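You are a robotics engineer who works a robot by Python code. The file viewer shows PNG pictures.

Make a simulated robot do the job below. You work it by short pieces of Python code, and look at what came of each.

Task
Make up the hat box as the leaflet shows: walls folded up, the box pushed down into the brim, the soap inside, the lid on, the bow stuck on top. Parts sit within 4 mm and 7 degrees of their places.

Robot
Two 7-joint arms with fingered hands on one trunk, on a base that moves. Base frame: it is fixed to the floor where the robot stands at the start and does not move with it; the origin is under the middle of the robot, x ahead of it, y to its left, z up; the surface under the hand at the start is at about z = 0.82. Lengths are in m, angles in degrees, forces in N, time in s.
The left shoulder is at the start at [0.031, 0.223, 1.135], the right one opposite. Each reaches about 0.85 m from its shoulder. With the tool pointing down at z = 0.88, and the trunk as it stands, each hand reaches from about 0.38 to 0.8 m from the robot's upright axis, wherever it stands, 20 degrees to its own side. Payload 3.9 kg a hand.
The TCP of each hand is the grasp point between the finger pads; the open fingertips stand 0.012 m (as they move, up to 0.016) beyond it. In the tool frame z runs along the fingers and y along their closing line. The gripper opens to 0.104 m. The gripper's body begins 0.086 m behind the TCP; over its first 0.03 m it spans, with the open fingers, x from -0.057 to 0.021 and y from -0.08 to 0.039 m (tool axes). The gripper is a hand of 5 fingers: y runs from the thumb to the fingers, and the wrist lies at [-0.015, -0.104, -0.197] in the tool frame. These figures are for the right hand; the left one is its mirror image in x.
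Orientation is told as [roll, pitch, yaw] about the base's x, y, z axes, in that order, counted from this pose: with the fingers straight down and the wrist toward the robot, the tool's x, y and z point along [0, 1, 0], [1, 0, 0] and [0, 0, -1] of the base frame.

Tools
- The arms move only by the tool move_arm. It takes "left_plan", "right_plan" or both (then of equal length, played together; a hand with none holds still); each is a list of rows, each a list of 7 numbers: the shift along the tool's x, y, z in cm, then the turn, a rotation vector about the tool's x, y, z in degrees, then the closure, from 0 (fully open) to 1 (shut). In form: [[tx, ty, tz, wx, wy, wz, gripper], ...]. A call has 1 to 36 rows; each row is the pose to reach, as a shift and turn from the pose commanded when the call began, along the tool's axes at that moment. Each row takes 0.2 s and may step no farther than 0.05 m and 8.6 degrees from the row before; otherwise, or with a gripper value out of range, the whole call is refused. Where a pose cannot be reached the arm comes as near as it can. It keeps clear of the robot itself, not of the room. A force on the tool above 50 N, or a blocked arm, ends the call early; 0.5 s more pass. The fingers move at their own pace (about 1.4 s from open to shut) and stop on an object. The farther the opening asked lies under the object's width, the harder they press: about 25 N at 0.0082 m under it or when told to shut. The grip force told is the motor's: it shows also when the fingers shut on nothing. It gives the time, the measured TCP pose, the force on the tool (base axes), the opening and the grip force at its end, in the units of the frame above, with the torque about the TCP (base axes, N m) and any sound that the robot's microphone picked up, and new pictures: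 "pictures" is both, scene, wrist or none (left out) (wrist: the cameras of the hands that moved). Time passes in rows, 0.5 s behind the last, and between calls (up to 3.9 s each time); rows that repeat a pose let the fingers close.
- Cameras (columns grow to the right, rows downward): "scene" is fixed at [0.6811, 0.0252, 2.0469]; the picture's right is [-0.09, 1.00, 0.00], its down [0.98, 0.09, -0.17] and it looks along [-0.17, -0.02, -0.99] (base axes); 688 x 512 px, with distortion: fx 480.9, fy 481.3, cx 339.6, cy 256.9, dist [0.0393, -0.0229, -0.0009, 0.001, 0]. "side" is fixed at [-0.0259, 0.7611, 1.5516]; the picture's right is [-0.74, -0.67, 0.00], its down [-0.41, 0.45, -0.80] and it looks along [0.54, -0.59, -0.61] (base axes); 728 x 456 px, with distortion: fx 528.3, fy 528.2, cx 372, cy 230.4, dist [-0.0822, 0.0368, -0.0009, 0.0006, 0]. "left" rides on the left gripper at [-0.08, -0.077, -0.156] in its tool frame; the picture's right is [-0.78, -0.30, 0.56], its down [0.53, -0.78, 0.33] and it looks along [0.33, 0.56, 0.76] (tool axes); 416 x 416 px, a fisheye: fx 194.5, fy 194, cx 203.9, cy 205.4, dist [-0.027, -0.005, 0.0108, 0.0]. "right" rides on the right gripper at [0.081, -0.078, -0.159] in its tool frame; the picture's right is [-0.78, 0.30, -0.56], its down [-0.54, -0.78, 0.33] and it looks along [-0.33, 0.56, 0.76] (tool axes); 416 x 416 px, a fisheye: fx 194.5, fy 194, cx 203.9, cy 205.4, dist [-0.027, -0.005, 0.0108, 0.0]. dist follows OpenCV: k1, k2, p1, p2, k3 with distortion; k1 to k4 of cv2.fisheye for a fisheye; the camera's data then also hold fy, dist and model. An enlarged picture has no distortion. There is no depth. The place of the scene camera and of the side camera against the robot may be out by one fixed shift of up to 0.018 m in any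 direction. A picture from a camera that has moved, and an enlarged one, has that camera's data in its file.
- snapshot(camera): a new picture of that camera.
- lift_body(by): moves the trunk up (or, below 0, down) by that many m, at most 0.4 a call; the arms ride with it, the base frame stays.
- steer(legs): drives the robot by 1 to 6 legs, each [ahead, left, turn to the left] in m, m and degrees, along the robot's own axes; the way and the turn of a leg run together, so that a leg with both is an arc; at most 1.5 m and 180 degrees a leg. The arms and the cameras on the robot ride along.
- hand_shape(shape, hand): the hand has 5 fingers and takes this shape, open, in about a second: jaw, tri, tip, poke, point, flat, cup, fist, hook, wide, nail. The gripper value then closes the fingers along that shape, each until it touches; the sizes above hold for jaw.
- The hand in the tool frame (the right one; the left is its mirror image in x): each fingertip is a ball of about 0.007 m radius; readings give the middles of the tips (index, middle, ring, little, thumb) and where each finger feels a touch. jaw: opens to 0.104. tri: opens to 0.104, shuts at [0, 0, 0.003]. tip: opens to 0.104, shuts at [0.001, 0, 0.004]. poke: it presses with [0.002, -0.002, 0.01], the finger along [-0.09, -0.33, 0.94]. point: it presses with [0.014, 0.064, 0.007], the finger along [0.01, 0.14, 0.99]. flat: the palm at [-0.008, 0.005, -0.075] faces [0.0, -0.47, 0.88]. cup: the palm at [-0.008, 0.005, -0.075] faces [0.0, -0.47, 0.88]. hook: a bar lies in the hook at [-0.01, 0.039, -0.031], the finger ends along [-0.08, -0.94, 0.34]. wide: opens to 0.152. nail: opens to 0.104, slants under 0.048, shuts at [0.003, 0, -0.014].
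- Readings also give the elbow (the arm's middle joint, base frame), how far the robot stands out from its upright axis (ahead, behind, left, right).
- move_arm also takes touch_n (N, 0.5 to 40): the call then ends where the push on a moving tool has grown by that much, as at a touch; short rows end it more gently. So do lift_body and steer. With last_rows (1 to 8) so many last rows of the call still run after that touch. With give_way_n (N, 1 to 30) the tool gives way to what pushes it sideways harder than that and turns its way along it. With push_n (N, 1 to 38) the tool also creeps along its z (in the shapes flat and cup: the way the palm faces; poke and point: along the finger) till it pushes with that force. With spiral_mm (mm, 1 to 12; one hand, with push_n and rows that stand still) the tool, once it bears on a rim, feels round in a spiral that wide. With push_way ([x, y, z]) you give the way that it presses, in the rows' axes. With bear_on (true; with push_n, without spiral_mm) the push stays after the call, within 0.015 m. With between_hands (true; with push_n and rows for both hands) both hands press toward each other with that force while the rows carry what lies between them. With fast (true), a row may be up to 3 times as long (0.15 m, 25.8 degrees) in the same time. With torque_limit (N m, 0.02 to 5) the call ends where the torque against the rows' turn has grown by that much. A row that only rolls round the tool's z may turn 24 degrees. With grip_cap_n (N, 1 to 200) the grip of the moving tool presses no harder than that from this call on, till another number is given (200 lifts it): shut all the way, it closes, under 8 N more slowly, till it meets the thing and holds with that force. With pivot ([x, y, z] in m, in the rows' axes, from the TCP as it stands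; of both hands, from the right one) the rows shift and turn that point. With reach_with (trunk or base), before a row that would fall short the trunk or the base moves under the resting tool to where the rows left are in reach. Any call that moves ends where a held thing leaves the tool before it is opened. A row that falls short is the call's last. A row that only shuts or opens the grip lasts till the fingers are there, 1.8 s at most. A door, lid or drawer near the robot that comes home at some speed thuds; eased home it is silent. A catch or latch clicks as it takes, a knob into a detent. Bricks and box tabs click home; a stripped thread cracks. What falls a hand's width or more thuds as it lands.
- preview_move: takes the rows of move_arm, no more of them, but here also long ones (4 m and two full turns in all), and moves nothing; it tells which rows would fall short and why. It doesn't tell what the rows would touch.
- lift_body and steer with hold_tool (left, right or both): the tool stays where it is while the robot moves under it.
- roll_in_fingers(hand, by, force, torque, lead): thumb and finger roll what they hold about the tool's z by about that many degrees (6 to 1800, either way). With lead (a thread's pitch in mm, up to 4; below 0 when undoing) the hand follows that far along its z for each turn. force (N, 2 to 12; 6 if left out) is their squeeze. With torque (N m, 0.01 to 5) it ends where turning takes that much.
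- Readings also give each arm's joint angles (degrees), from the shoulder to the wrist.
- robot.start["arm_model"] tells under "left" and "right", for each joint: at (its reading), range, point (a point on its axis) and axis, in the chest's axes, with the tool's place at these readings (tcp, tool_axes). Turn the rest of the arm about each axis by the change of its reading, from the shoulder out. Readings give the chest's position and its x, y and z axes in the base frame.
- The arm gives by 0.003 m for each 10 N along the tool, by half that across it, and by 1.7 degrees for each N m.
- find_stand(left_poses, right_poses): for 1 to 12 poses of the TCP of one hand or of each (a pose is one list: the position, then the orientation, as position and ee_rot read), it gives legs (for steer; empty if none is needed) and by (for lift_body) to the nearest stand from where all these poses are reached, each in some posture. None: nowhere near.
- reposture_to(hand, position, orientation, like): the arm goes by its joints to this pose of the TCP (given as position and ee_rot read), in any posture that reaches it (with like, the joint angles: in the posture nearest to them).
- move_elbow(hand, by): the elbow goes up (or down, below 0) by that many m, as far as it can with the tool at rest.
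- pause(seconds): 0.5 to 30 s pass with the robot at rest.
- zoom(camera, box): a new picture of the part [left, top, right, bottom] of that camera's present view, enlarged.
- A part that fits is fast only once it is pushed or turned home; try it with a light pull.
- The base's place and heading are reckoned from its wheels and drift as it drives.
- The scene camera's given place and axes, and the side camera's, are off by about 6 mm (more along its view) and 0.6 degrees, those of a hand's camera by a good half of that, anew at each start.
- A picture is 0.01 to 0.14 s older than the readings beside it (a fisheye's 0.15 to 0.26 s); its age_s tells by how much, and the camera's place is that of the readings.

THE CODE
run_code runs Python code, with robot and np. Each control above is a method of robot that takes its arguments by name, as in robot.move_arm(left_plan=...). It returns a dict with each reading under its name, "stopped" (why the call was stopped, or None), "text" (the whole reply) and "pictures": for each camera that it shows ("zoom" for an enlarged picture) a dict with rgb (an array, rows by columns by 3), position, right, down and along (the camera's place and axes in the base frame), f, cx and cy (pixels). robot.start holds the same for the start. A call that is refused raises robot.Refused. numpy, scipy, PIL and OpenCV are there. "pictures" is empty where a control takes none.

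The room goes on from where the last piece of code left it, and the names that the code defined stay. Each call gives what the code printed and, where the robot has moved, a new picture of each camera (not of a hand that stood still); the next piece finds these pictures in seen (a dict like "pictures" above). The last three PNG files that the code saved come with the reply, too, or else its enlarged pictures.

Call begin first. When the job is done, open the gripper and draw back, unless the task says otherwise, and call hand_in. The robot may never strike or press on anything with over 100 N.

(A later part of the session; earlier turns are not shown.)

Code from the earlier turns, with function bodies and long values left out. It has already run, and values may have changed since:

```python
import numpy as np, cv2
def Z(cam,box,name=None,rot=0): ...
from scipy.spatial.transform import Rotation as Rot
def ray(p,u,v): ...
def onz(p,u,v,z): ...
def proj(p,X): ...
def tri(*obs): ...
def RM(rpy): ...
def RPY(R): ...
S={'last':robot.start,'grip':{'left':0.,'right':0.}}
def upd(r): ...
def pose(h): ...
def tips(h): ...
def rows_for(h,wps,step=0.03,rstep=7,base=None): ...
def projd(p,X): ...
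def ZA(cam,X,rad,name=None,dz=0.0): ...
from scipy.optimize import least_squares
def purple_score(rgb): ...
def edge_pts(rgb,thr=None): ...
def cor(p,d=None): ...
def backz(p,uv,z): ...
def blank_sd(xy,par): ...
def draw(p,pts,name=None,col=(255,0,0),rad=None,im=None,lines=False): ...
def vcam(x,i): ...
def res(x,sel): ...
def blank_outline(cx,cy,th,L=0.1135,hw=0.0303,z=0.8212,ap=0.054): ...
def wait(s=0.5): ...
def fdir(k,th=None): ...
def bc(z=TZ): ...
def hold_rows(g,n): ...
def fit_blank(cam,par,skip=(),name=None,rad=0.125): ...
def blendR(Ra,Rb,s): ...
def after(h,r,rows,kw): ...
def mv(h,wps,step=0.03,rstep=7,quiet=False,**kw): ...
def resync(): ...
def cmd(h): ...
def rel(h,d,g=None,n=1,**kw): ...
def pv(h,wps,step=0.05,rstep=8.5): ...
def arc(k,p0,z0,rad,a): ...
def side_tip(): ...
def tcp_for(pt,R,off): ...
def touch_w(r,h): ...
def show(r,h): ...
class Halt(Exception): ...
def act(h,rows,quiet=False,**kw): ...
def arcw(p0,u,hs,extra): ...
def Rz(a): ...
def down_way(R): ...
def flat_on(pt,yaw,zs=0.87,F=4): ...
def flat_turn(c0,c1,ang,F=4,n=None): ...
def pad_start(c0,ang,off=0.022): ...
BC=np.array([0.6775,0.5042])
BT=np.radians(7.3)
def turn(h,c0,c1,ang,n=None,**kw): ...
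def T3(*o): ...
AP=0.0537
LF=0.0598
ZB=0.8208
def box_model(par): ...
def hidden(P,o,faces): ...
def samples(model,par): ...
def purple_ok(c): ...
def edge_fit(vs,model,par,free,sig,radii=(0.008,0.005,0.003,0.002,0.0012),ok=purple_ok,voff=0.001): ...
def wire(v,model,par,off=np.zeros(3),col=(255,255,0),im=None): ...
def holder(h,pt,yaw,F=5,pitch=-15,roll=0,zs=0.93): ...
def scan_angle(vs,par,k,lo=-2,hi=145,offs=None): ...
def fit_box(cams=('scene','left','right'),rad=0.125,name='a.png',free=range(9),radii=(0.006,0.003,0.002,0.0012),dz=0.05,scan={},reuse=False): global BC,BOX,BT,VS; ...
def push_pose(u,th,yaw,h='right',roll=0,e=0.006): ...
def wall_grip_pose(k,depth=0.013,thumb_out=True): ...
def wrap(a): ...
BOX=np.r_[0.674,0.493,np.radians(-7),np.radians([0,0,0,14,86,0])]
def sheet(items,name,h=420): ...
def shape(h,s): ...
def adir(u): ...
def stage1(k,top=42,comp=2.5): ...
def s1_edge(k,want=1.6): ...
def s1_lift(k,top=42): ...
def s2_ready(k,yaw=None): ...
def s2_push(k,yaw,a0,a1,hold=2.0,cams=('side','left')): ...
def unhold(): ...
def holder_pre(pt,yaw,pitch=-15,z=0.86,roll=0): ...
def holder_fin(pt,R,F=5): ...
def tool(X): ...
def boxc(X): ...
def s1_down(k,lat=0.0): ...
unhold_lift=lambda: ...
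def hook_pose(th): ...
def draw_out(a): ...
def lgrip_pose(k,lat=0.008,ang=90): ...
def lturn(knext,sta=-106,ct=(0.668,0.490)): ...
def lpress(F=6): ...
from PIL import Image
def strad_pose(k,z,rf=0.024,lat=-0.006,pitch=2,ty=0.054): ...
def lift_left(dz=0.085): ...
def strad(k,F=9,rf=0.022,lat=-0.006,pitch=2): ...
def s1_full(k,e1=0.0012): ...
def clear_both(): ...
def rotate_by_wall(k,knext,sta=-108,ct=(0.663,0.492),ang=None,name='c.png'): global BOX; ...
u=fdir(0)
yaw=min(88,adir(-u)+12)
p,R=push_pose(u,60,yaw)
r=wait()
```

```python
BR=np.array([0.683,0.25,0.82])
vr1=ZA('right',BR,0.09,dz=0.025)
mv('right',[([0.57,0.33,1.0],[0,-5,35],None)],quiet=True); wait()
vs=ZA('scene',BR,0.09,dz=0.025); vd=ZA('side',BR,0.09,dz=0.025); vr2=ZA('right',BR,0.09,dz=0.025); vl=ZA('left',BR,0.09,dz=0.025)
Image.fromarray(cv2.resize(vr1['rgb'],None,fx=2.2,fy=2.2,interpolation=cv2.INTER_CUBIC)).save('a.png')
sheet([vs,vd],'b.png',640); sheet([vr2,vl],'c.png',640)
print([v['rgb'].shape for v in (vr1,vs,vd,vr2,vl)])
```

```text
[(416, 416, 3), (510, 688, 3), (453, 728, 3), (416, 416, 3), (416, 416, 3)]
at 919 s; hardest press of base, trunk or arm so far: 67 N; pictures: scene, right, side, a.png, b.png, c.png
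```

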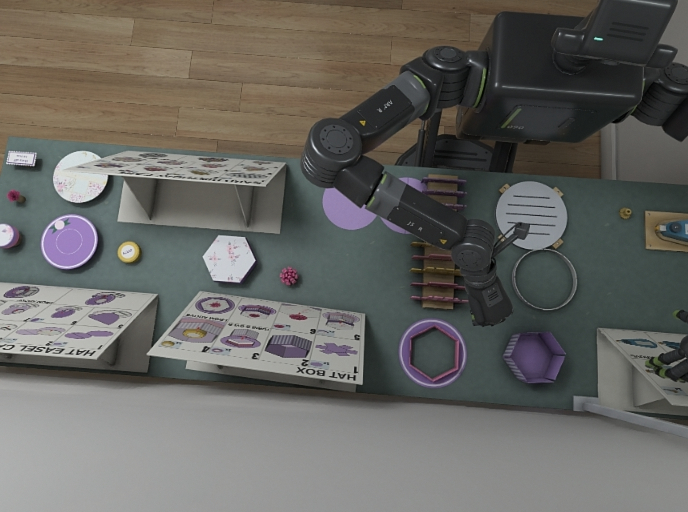

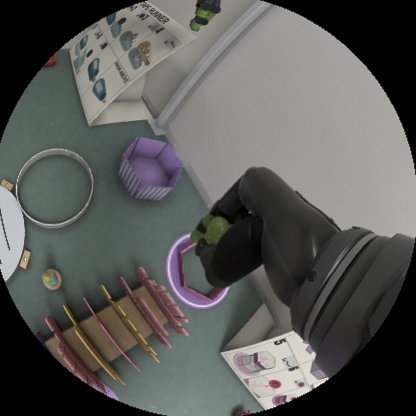

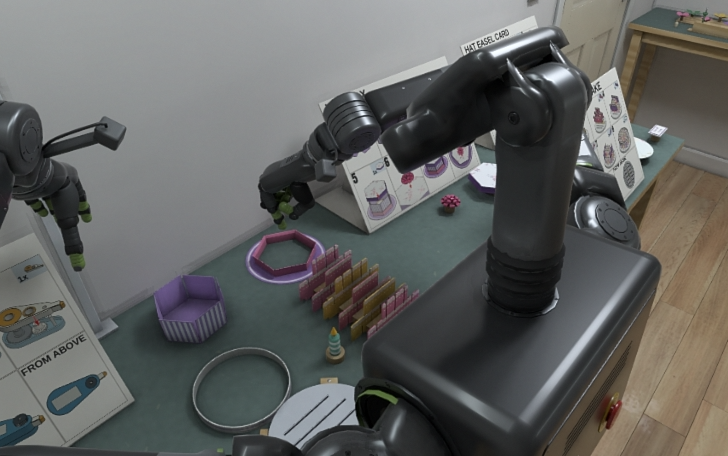

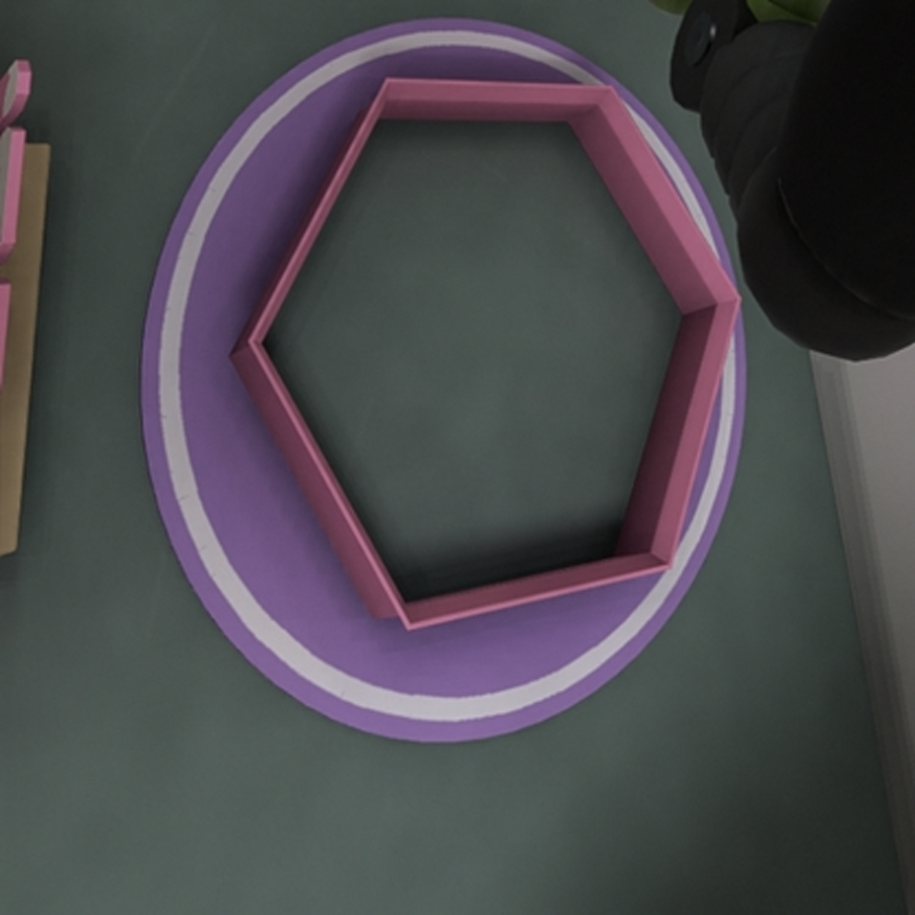

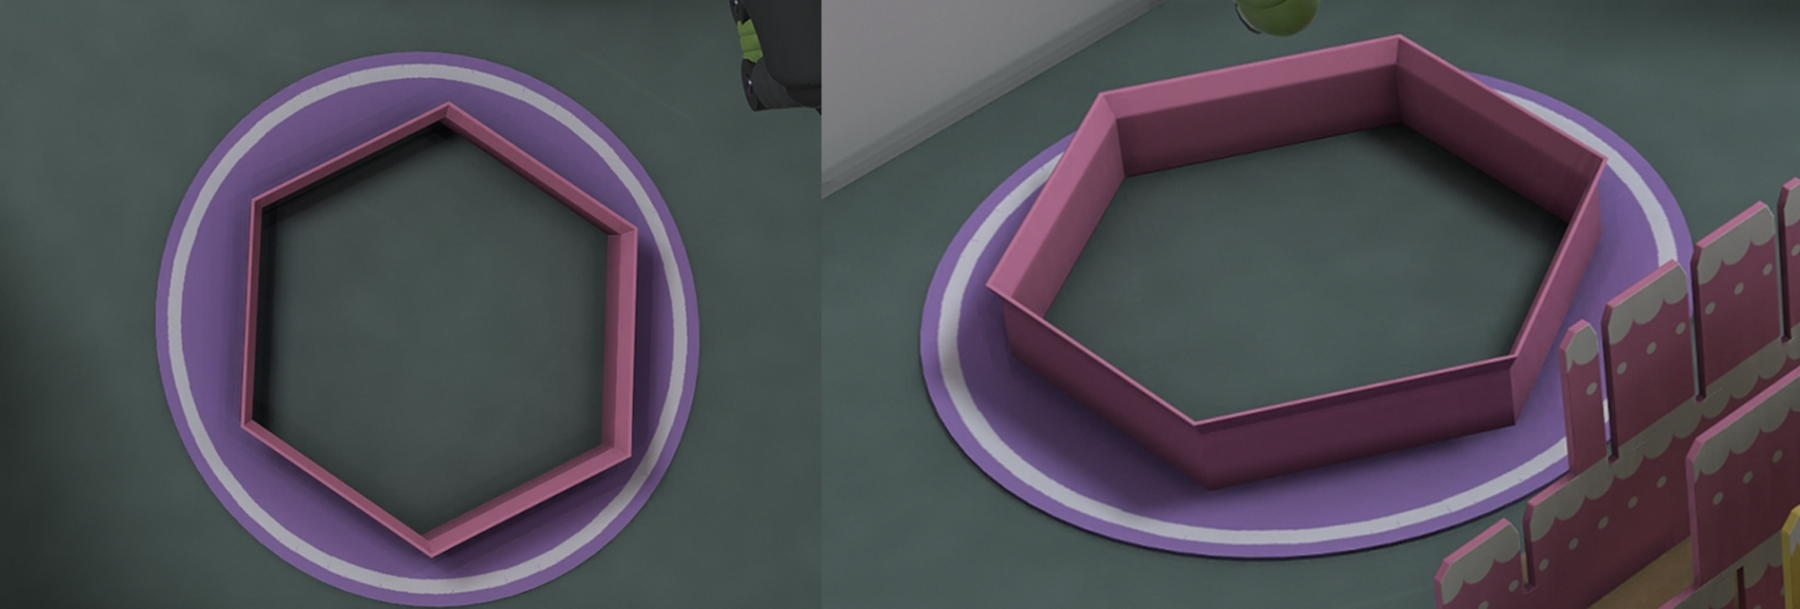

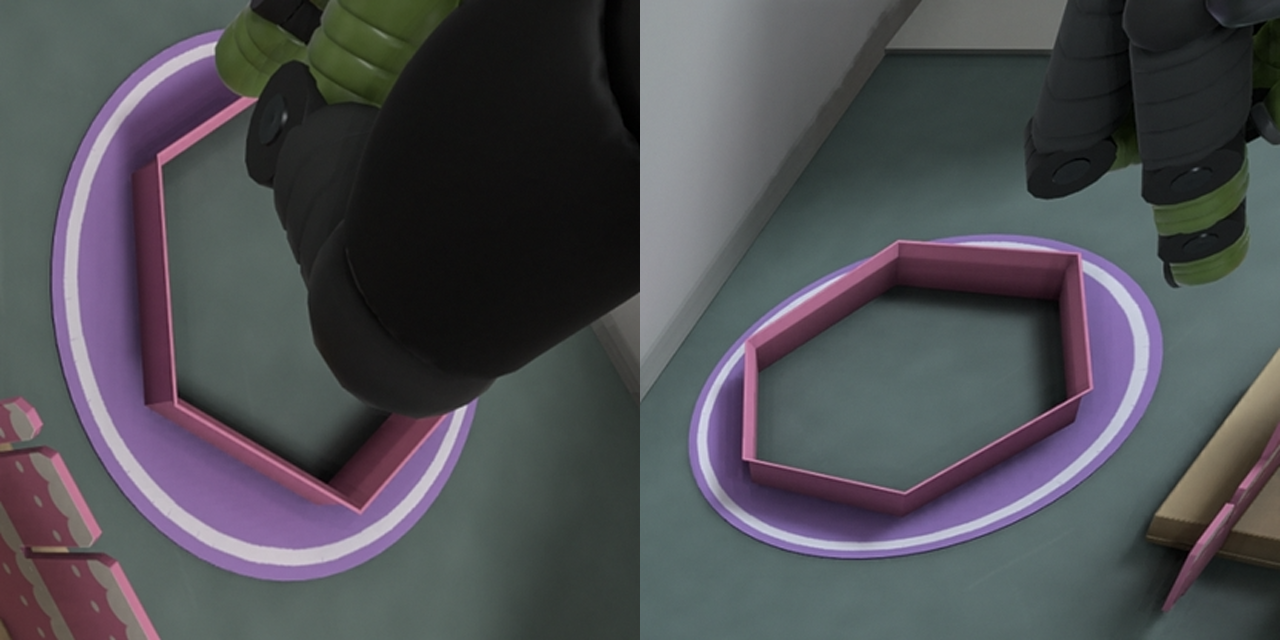

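```python
obs=[]
def add(v,s,ox,kind,d):
    for a,(x,y) in d.items(): obs.append((v,kind,a,np.array([((x-ox)+.5)/s-.5,(y+.5)/s-.5])))
add(vr1,2.2,0,'t',{120:(385,78),60:(611,86),0:(741,298),300:(671,570),240:(409,630),180:(249,343)})
add(vr1,2.2,0,'b',{120:(377,119),60:(569,123),0:(682,316),300:(614,554)})
add(vr1,2.2,0,'k',{60:(601,107),0:(717,303),300:(652,553)})
add(vs,609/510,0,'t',{0:(432,558),60:(630,457),120:(637,229),180:(449,101),240:(253,201),300:(241,427)})
add(vd,609/453,821.5,'t',{0:(1100,94),60:(986,286),120:(1196,428),180:(1516,360),240:(1608,158),300:(1400,35)})
add(vd,609/453,821.5,'b',{0:(1125,177),300:(1400,123)})
add(vd,609/453,821.5,'k',{0:(1114,120),300:(1396,62)})
add(vr2,640/416,0,'t',{120:(158,153),180:(175,404),240:(359,513)})
add(vl,640/416,640,'t',{0:(746,343),60:(743,460),120:(905,495),180:(1093,390),240:(1081,253),300:(898,240)})
VV=[vr1,vs,vd,vr2,vl]; ids=[id(v) for v in VV]; QQ=[cor(v) for v in VV]
def f(x):
    cx,cy,th,Rt,zt,Ri,zk,zb=x[:8]; of=x[8:].reshape(-1,3); out=[]
    for v,kind,a,uv in obs:
        j=ids.index(id(v)); q=QQ[j]; Rr,z={'t':(Rt,zt),'b':(Ri,zb),'k':(Ri,zk)}[kind]; an=np.radians(a)+th
        X=np.array([cx+Rr*np.cos(an),cy+Rr*np.sin(an),z])+of[j]
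        px=q['f']/((X-q['position'])@q['along'])
        out+=list((proj(q,X[None])[0]-uv)/px/0.0003)
    return np.r_[out,of.ravel()/0.001,(zb-0.8202)/0.0005]
sol=least_squares(f,np.r_[0.683,0.25,0.05,0.068,0.842,0.064,0.836,0.82,np.zeros(15)],x_scale=0.01)
x=sol.x; print('c',x[:2],'th',np.degrees(x[2]),'top ap',x[3]*0.866,'zt',x[4],'inner ap',x[5]*0.866,'zk',x[6],'zb',x[7]); print(x[8:].reshape(-1,3)*1000, np.std(sol.fun))
BRIM=x[:8].copy()
```

```text
c [0.6772 0.2579] th 0.7622647469532893 top ap 0.05867216489792242 zt 0.8400180604009485 inner ap 0.053800500764336776 zk 0.8366623113680162 zb 0.8204728862385211
[[ 0.1842  0.8072  0.7792]
 [ 0.6948 -0.1344 -0.3791]
 [-0.1912 -0.3547  0.8822]
 [ 0.5611  0.1462 -0.1582]
 [-1.2488 -0.4642 -0.0325]] 1.5119492871973035
at 919 s; hardest press of base, trunk or arm so far: 67 N; pictures: none, as the robot has not moved
```

```python
mv('right',[([0.63,0.40,1.0],[0,0,55],None)],quiet=True)
shape('right','wide'); r=wait(); print(r['right_grip_width'],r['right_fingertips'])
for g in (0.15,0.25,0.35):
    mv('right',[(None,None,g,1)],quiet=True); r=wait(); print(g,r['right_grip_width'],r['right_fingertips'])
mv('right',[(None,None,0.3,1)],quiet=True); r=wait()
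p,R=pose('right')
a=ZA('side',p-[0,0,0.0],0.09,dz=0.1); b=ZA('left',p,0.09,dz=0.1); c=ZA('right',p,0.09,dz=0.05)
sheet([a,b,c],'a.png',560)
shape('right','tri'); r=wait(); print(r['right_grip_width'],r['right_fingertips'])
a=ZA('side',p-[0,0,0.0],0.09,dz=0.1); b=ZA('left',p,0.09,dz=0.1); c=ZA('right',p,0.09,dz=0.05)
sheet([a,b,c],'b.png',560)
```

```text
0.151 [[0.0058, 0.0836, -0.0138], [-0.0114, 0.0832, -0.0134], [-0.0268, 0.0836, -0.0176], [-0.0458, 0.0766, -0.0374], [-0.0002, -0.0841, -0.0154]]
0.15 0.1287 [[0.0057, 0.0722, -0.0053], [-0.0116, 0.071, -0.0035], [-0.0268, 0.0716, -0.0075], [-0.0434, 0.0689, -0.028], [-0.0001, -0.0718, -0.0061]]
0.25 0.113 [[0.0057, 0.0631, 0.0001], [-0.0109, 0.0648, 0.0009], [-0.0272, 0.0649, -0.0037], [-0.0423, 0.0572, -0.0196], [0.0, -0.0653, -0.0013]]
0.35 0.0973 [[0.0059, 0.0524, 0.0052], [-0.0108, 0.0574, 0.0034], [-0.0266, 0.057, 0.0001], [-0.0433, 0.0546, -0.0182], [0.0005, -0.0569, 0.0024]]
0.1029 [[0.0083, 0.0569, 0.003], [-0.009, 0.0592, 0.0044], [-0.0243, -0.0079, -0.0548], [-0.0356, -0.0073, -0.061], [0.0002, -0.06, 0.0022]]
at 930 s; hardest press of base, trunk or arm so far: 67 N; pictures: scene, right, side, a.png, b.png
```

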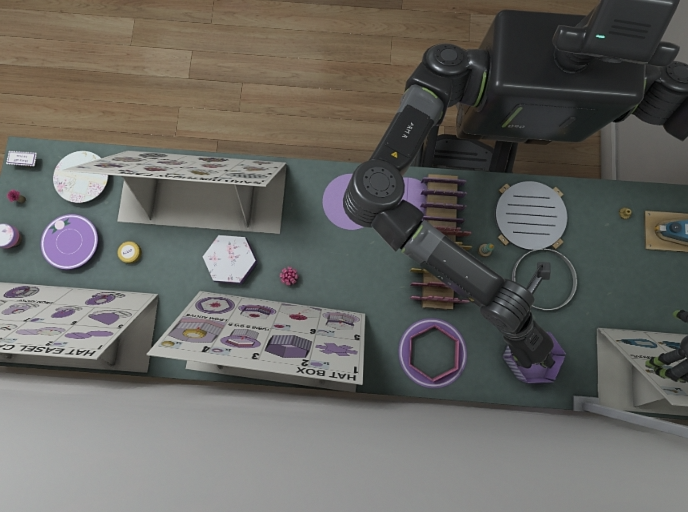

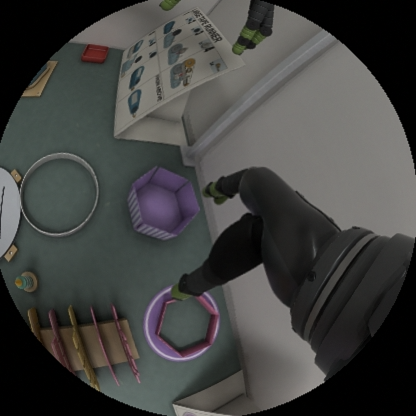

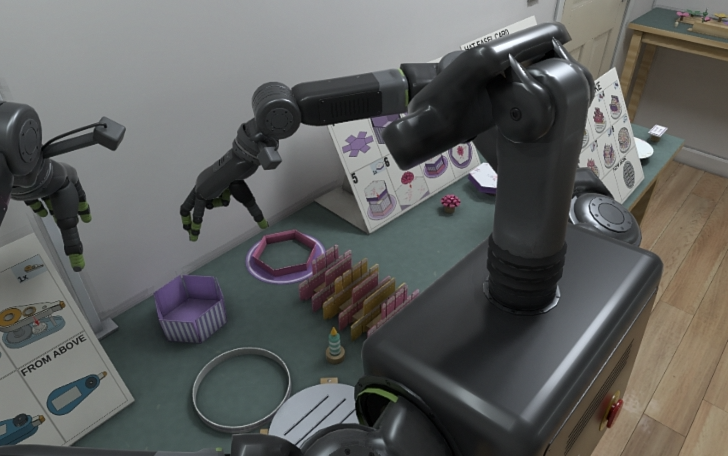

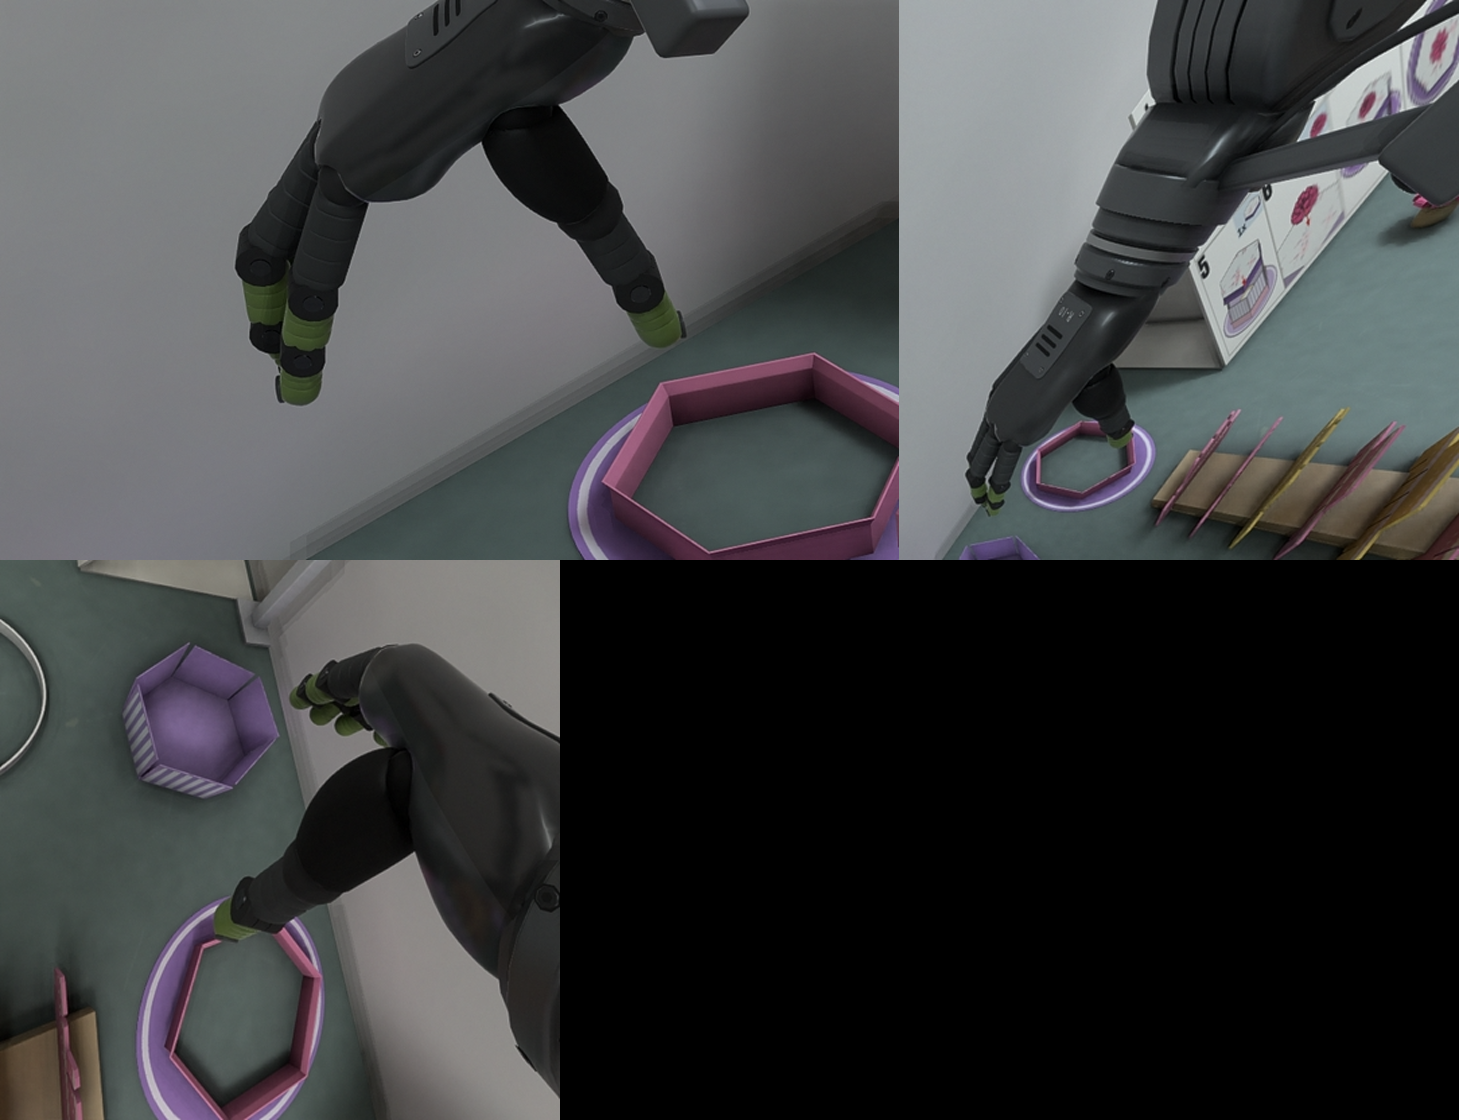

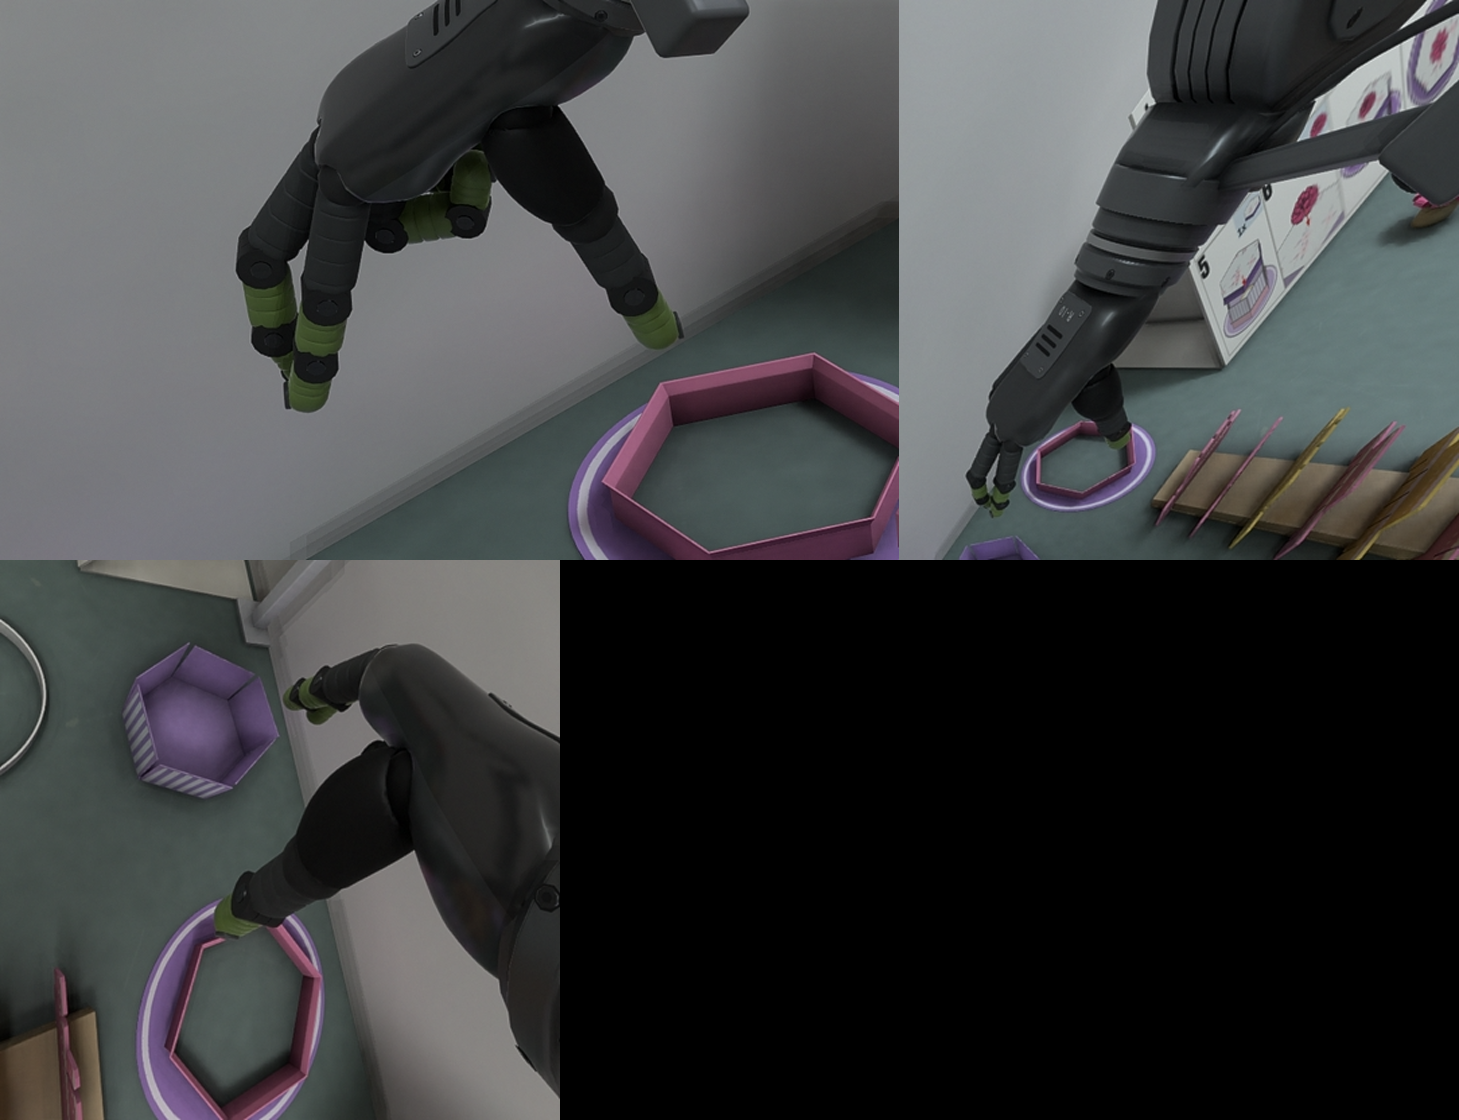

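```python
print([(j['range']) for j in robot.start['arm_model']['right']['joints']] if 'joints' in robot.start['arm_model']['right'] else robot.start['arm_model']['right'])
rotate_by_wall(0,None,ct=(0.655,0.475),ang=-36.8,name='a.png')
```

```text
{'at': [94.68, 29.78, -57.57, 98.73, -119.87, 105.0, -124.14], 'range': [[-66.0, 170.0], [-23.0, 147.0], [-147.0, 147.0], [2.0, 144.0], [-164.0, 164.0], [-115.0, 115.0], [-172.0, 172.0]], 'point': [[0.0379, -0.1545, 0.0004], [0.0379, -0.224, 0.0003], [0.1229, -0.2729, 0.0074], [0.3287, -0.3721, 0.0353], [0.3699, -0.3024, 0.0919], [0.4187, -0.1381, 0.2055], [0.455, -0.1381, 0.1641]], 'axis': [[0.0001, -1.0, -0.0009], [0.0834, 0.0009, -0.9965], [0.8649, -0.4967, 0.0719], [-0.3358, -0.4662, 0.8185], [0.2374, 0.799, 0.5525], [-0.6232, 0.5615, -0.5444], [0.6584, 0.001, -0.7527]], 'slides': [False, False, False, False, False, False, False], 'tcp': [0.5373, -0.1229, 0.0164], 'tool_axes': [[-0.0003, 1.0, 0.001], [0.9973, 0.0003, 0.0728], [0.0728, 0.001, -0.9973]]}
turn -36.8
box [0.6488 0.4802] th -501.6 angles [86.4 89.5 85.9 88.9 85.3 88. ] [] [167, 177, 186, 182] [[0.3, 0.2, -0.2], [0.1, -0.0, 0.1], [0.2, -0.1, 0.8], [-0.7, -0.0, -0.1]]
at 950 s; hardest press of base, trunk or arm so far: 67 N; pictures: scene, right, side, a.png
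```

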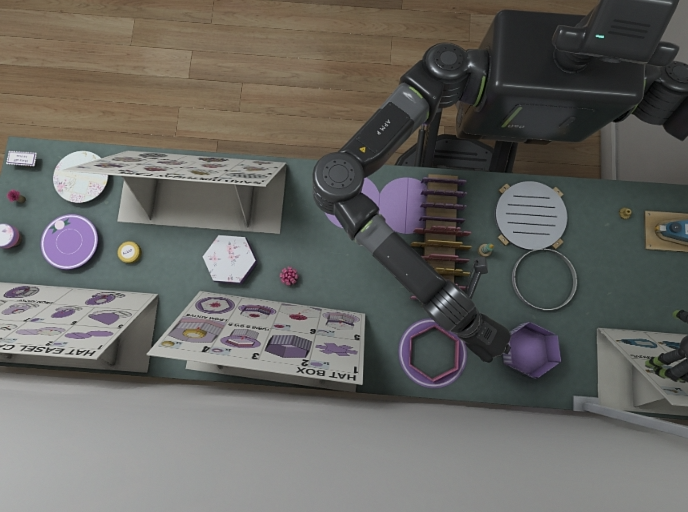

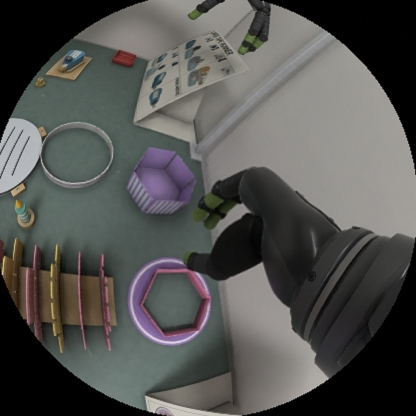

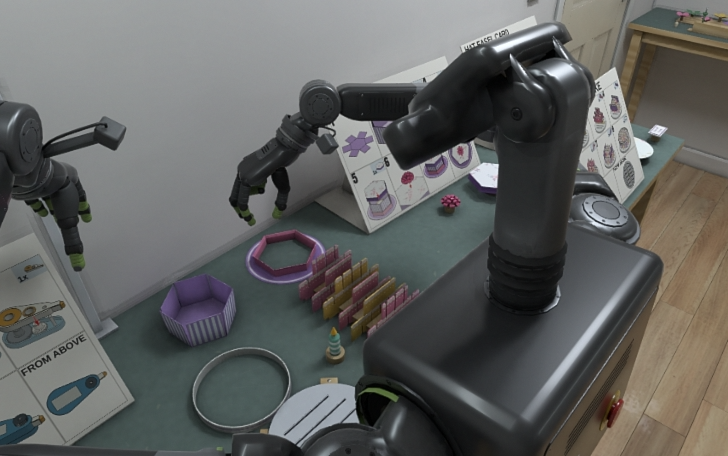

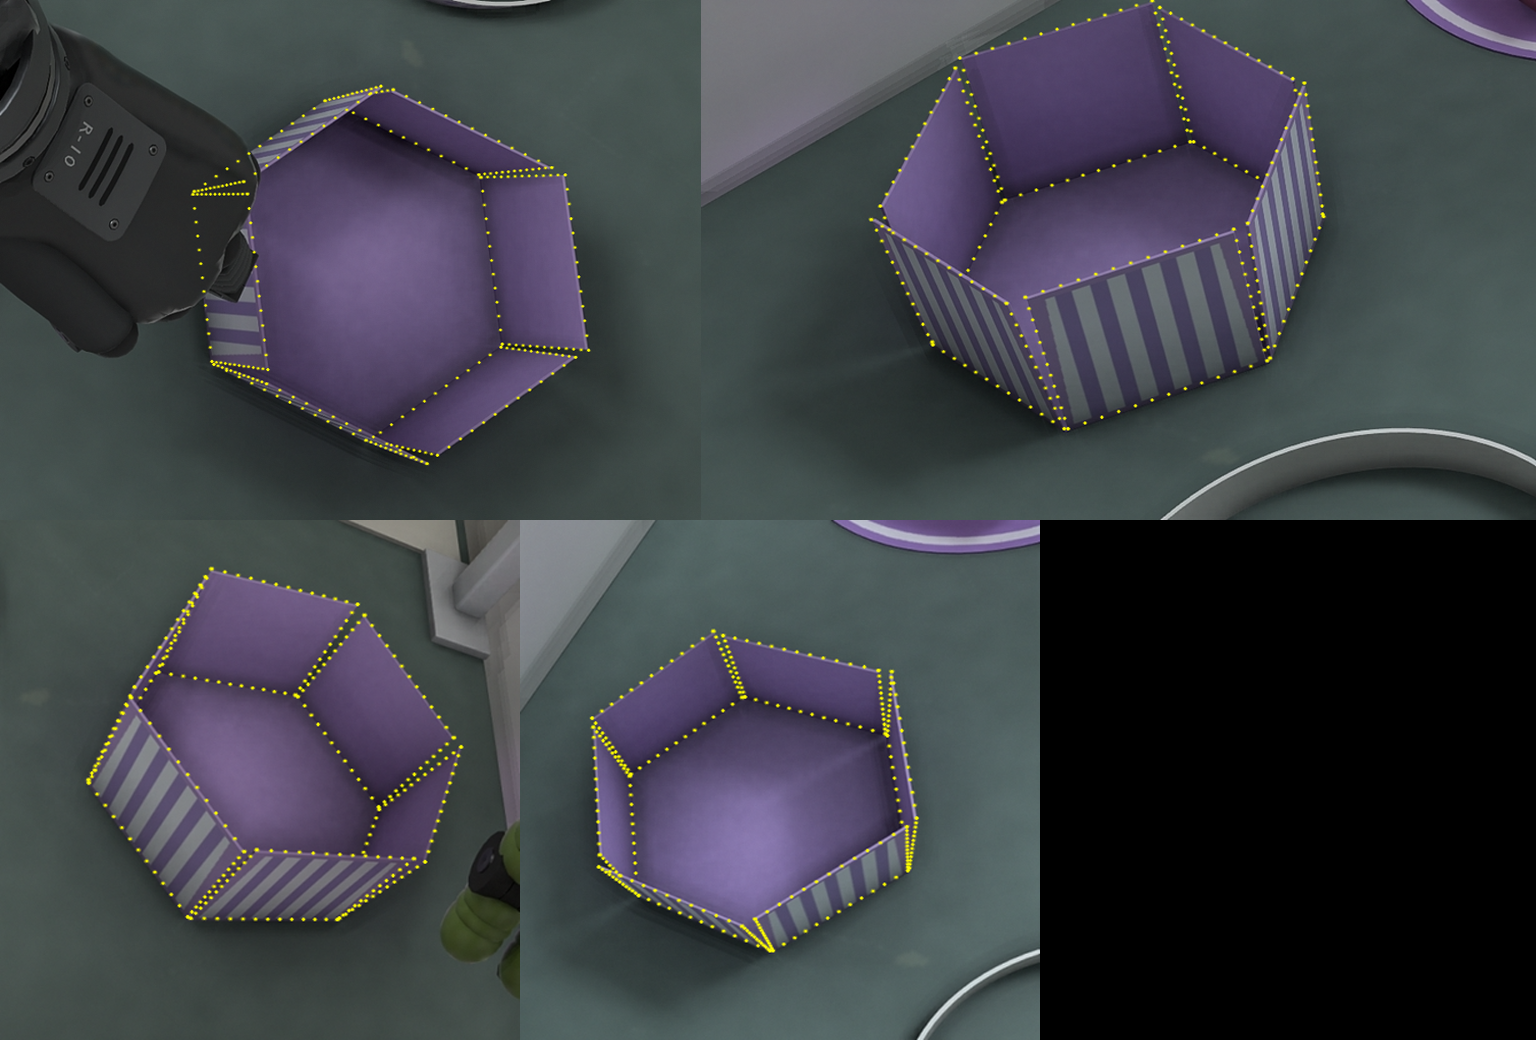

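```python
def corner_pose(k,depth=0.018,pitch=12):
    h=LF-depth; u0,u1=fdir(k),fdir((k+1)%6)
    d0=AP+h/np.tan(BOX[3+k]); d1=AP+h/np.tan(BOX[3+(k+1)%6])
    V=np.linalg.solve(np.array([u0[:2],u1[:2]]),[d0,d1]); b=(u0+u1)/np.linalg.norm(u0+u1)
    pt=bc(ZB)+np.r_[V,h]-b*0.0028; R=RM([0,pitch,adir(b)])
    return tcp_for(pt,R,[0,0,0.003]),R
p,R=corner_pose(3); print(p,RPY(R))
print(pv('right',[(p+[0,0,0.07],R,0.7),(p,R,None)]))
Q=Rz(-7.6); p2=np.r_[BRIM[:2],0]+Q@(p-np.r_[BC,0])
print(pv('right',[(p+[0,0,0.07],R,0.7),(p,R,None),(p+[0,0,0.06],R,None),(p2+[0,0,0.06],Q@R,None),(p2,Q@R,None)]))
def box_model6(par):
    # par: cx,cy,th,6 angles,z,rx,ry
    segs,faces=box_model(np.r_[0,0,par[2:9],0]); Q=Rot.from_rotvec([par[10],par[11],0]).as_matrix(); c=np.array([par[0],par[1],par[9]])
    return [(c+Q@A,c+Q@B,t) for A,B,t in segs],[(c+Q@A,Q@e,Q@g) for A,e,g in faces]
def fit6(par,cams=('scene','side','left','right'),name='a.png',radii=(0.008,0.005,0.003,0.002,0.0012),free=(0,1,2,9,10,11),rad=0.085,views=None):
    global VS
    VS=views or [ZA(c,[par[0],par[1],par[9]],rad,dz=0.06) for c in cams]
    sg=np.r_[0.01,0.01,0.15,np.full(6,0.05),0.01,0.2,0.2]; free=list(free)
    par,offs,n=edge_fit(VS,box_model6,par,free,sg[free],radii)
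    print('box6',np.round(par[[0,1,9]],4),'th',np.round(wrap(np.degrees(par[2])),1),'tilt',np.round(np.degrees(par[10:12]),1),'angles',np.round(np.degrees(par[3:9]),1),n,np.round(offs*1000,1).tolist())
    if name: sheet([wire(v,box_model6,par,o) for v,o in zip(VS,offs)],name,520)
    return par
B6=fit6(np.r_[BOX,ZB,0,0],name=None)
```

```text
[0.6693 0.5391 0.8655] [ 0.     12.     68.4309]
every row is in reach
right fingertips at the last pose, as now bent (base frame): [[0.67, 0.562, 0.857], [0.685, 0.556, 0.857], [0.695, 0.534, 0.922], [0.705, 0.53, 0.928], [0.661, 0.517, 0.867]]
{'stopped': None, 'text': 'every row is in reach\nright fingertips at the last pose, as now bent (base frame): [[0.67, 0.562, 0.857], [0.685, 0.556, 0.857], [0.695, 0.534, 0.922], [0.705, 0.53, 0.928], [0.661, 0.517, 0.867]]', 'every row is in reach': '', 'right fingertips at the last pose, as now bent (base frame)': [[0.67, 0.562, 0.857], [0.685, 0.556, 0.857], [0.695, 0.534, 0.922], [0.705, 0.53, 0.928], [0.661, 0.517, 0.867]], 'pictures': {}}
every row is in reach
right fingertips at the last pose, as now bent (base frame): [[0.709, 0.336, 0.857], [0.723, 0.328, 0.857], [0.729, 0.305, 0.922], [0.739, 0.3, 0.928], [0.694, 0.293, 0.867]]
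{'stopped': None, 'text': 'every row is in reach\nright fingertips at the last pose, as now bent (base frame): [[0.709, 0.336, 0.857], [0.723, 0.328, 0.857], [0.729, 0.305, 0.922], [0.739, 0.3, 0.928], [0.694, 0.293, 0.867]]', 'every row is in reach': '', 'right fingertips at the last pose, as now bent (base frame)': [[0.709, 0.336, 0.857], [0.723, 0.328, 0.857], [0.729, 0.305, 0.922], [0.739, 0.3, 0.928], [0.694, 0.293, 0.867]], 'pictures': {}}
box6 [0.6488 0.4801 0.8213] th -141.6 tilt [-0.1 -0.3] angles [86.4 89.5 85.9 88.9 85.3 88. ] [167, 178, 180, 186] [[0.4, 0.0, -0.2], [-0.0, 0.1, -0.2], [-0.8, 0.2, -0.3], [0.4, -0.4, 0.7]]
at 950 s; hardest press of base, trunk or arm so far: 67 N; pictures: scene, side, 1441_zoom.png, 1443_zoom.png, 1445_zoom.png
```

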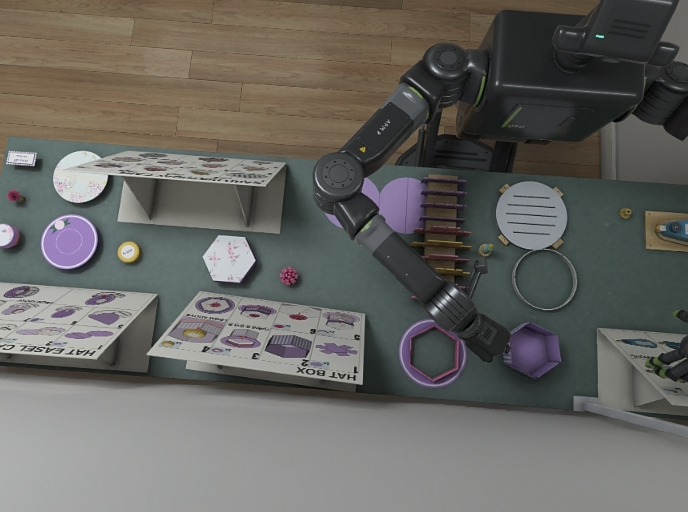

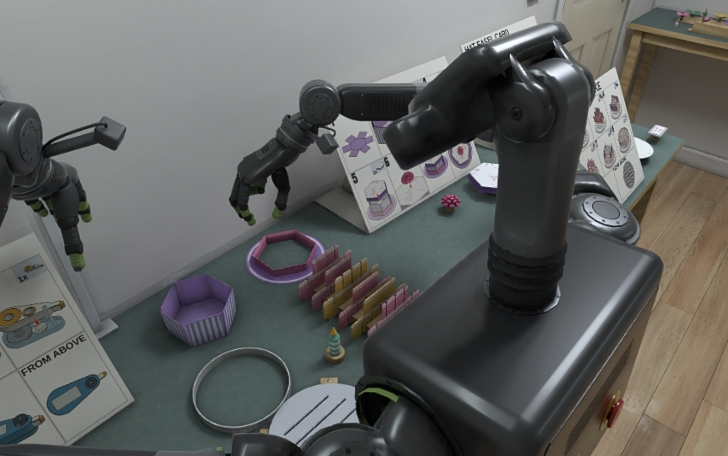

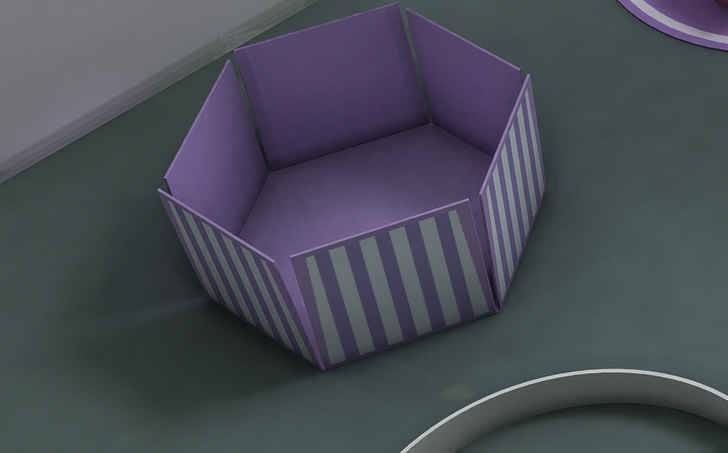

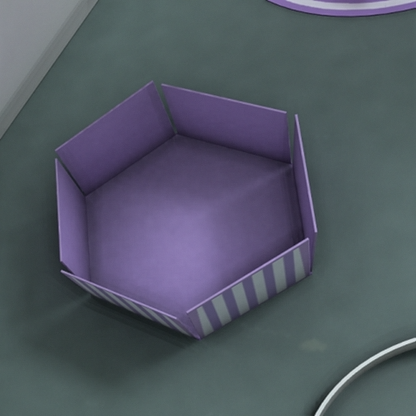

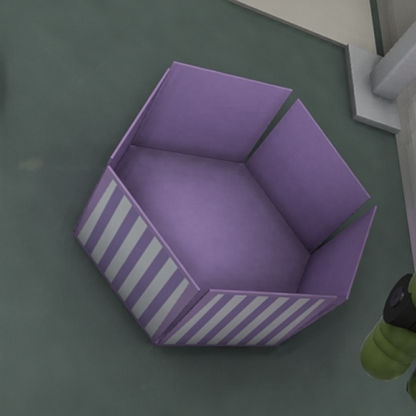

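```python
mv('left',[([0.57,0.68,1.10],[0,-5,-35],None)],quiet=True)
p,R=corner_pose(3)
mv('right',[(p+[0,0,0.075],R,0.7)],quiet=True); wait()
mv('right',[(p+[0,0,0.04],R,None,3)],quiet=True)
r=mv('right',[(p,R,None,7)],touch_n=3); r=wait(); show(r,'right'); print(p)
sheet([ZA('side',p,0.05,dz=0.04),ZA('left',p-[0,0,0.02],0.06,dz=0.06),ZA('right',p-[0,0,0.02],0.06,dz=0.04)],'a.png',480)
```

```text
right t 958.2 p [0.6692, 0.5395, 0.8649] rot [0.0, 11.9, 68.5] F [0.5, 0.7, 0.4] w 0.0292 gf 0.2 el [0.43 0.27 1.1 ] 
right t 958.7 p [0.6694, 0.5393, 0.865] rot [0.0, 11.9, 68.5] F [0.09, 0.38, 0.1] w 0.0292 gf 0.1 el [0.43 0.27 1.11] 
[0.6693 0.5391 0.8655]
at 959 s; hardest press of base, trunk or arm so far: 67 N; pictures: scene, right, left, side, a.png
```

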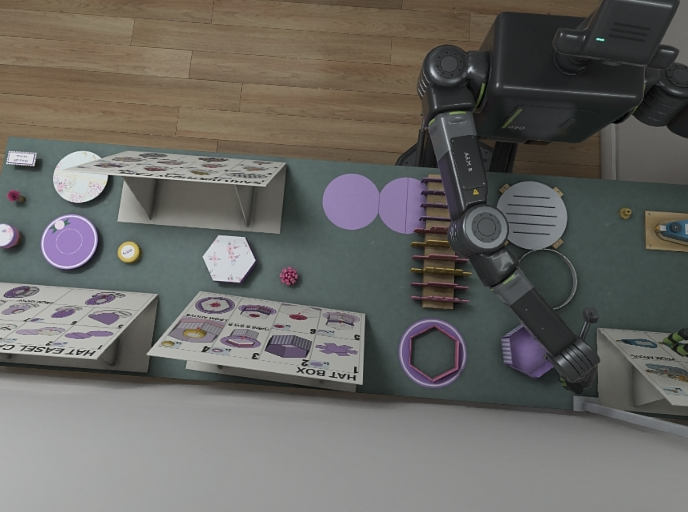

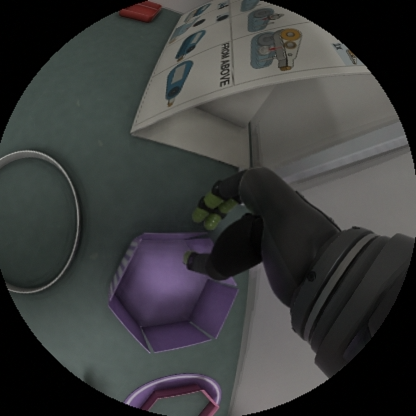

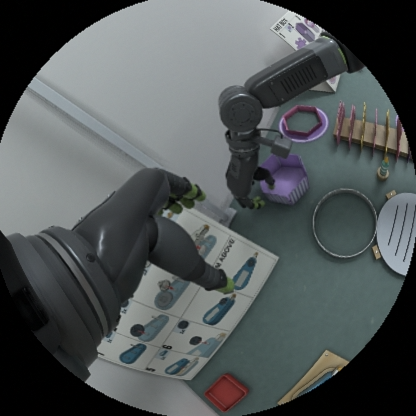

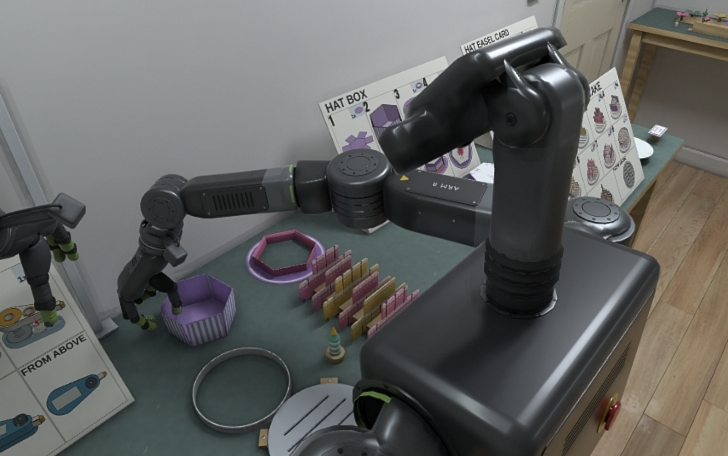

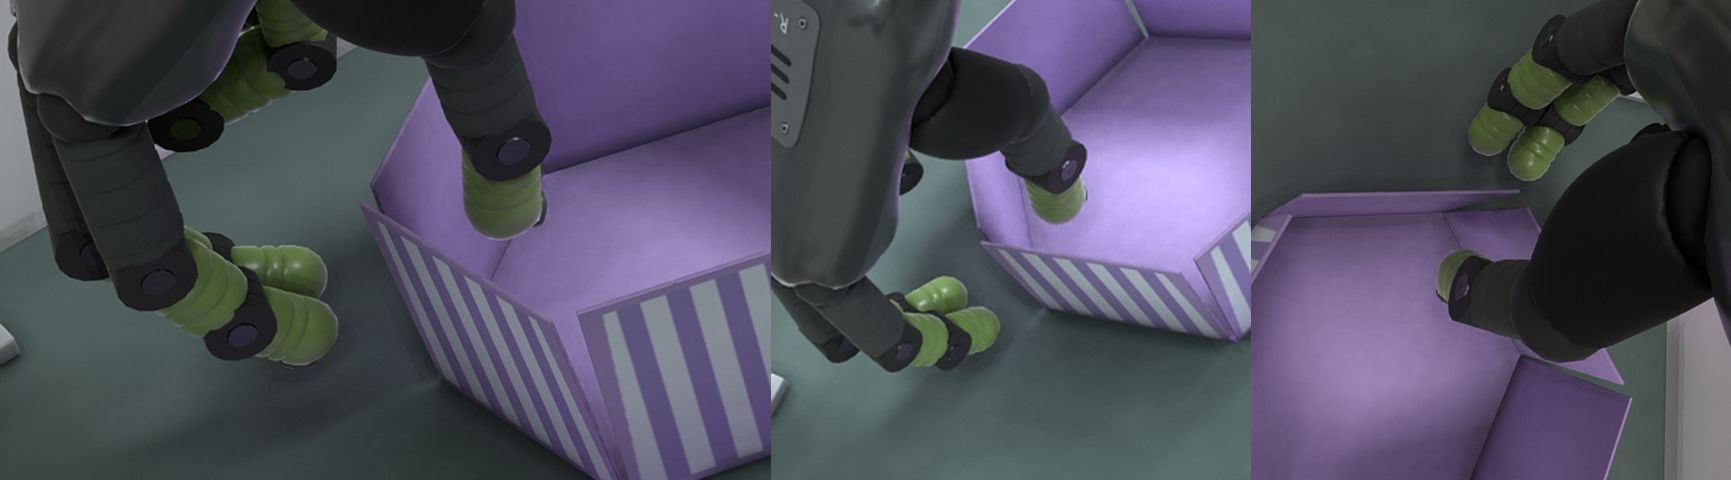

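```python
mv('right',[(None,None,0.85,1)],grip_cap_n=7,quiet=True); mv('right',[(None,None,1.0,1)],quiet=True); r=wait(1); show(r,'right'); print(r['right_fingertips'])
B6=fit6(B6,name='a.png',free=range(12),radii=(0.005,0.003,0.002,0.0012))
if r['right_finger_force']>3:
    r=rel('right',[0,0,0.014],n=7); r=wait(1); show(r,'right')
    B6[9]+=0.01
    B6=fit6(B6,name='b.png',free=(0,1,2,6,7,9,10,11))
    sheet([ZA('side',cmd('right'),0.04,dz=0.03),ZA('left',cmd('right')-[0,0,0.02],0.05,dz=0.05),ZA('right',cmd('right')-[0,0,0.02],0.05,dz=0.04)],'c.png',480)
```

```text
right t 962.3 p [0.6694, 0.5392, 0.8651] rot [0.0, 11.9, 68.5] F [-0.01, -0.07, -0.13] w 0.0 gf 7.1 el [0.43 0.27 1.11] 
    touch [[0.0055, -0.0004, 0.003], [-0.0061, -0.0011, 0.0027], None, None, [-0.0002, -0.0009, 0.0018]]
[[0.0088, 0.0035, 0.0042], [-0.0077, 0.0022, 0.003], [-0.0246, -0.0052, -0.0649], [-0.0371, -0.0053, -0.0699], [0.0003, -0.006, 0.0023]]
box6 [0.6458 0.4768 0.8278] th -143.1 tilt [-4.3  0.7] angles [88.5 90.4 87.1 87.7 83.1 87.6] [75, 139, 97, 135] [[0.3, 0.5, 0.2], [0.3, -0.6, 0.6], [0.3, -0.2, 0.3], [-0.9, 0.3, -1.2]]
right t 963.9 p [0.6696, 0.5381, 0.8791] rot [0.0, 11.9, 68.5] F [-0.2, 0.0, 0.1] w 0.0 gf 7.4 el [0.43 0.27 1.11] 
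    touch [[0.0059, -0.0013, 0.0033], [-0.0062, -0.0014, 0.0024], None, None, [0.0001, -0.0011, 0.0028]]
right t 964.9 p [0.6697, 0.538, 0.8791] rot [0.0, 11.9, 68.5] F [-0.11, -0.17, 0.0] w 0.0 gf 6.9 el [0.43 0.27 1.11] 
    touch [[0.0066, -0.0007, 0.0038], [-0.0061, -0.0011, 0.0032], None, None, [0.0, -0.0009, 0.0025]]
box6 [0.6432 0.4755 0.8433] th -144.3 tilt [-7.8  2. ] angles [88.5 90.4 87.1 87.6 84.4 87.6] [105, 170, 131, 171] [[0.3, -0.0, 0.1], [0.3, -0.5, 0.6], [0.2, -0.4, 0.6], [-0.8, 0.9, -1.4]]
at 965 s; hardest press of base, trunk or arm so far: 67 N; pictures: scene, right, side, a.png, b.png, c.png
```

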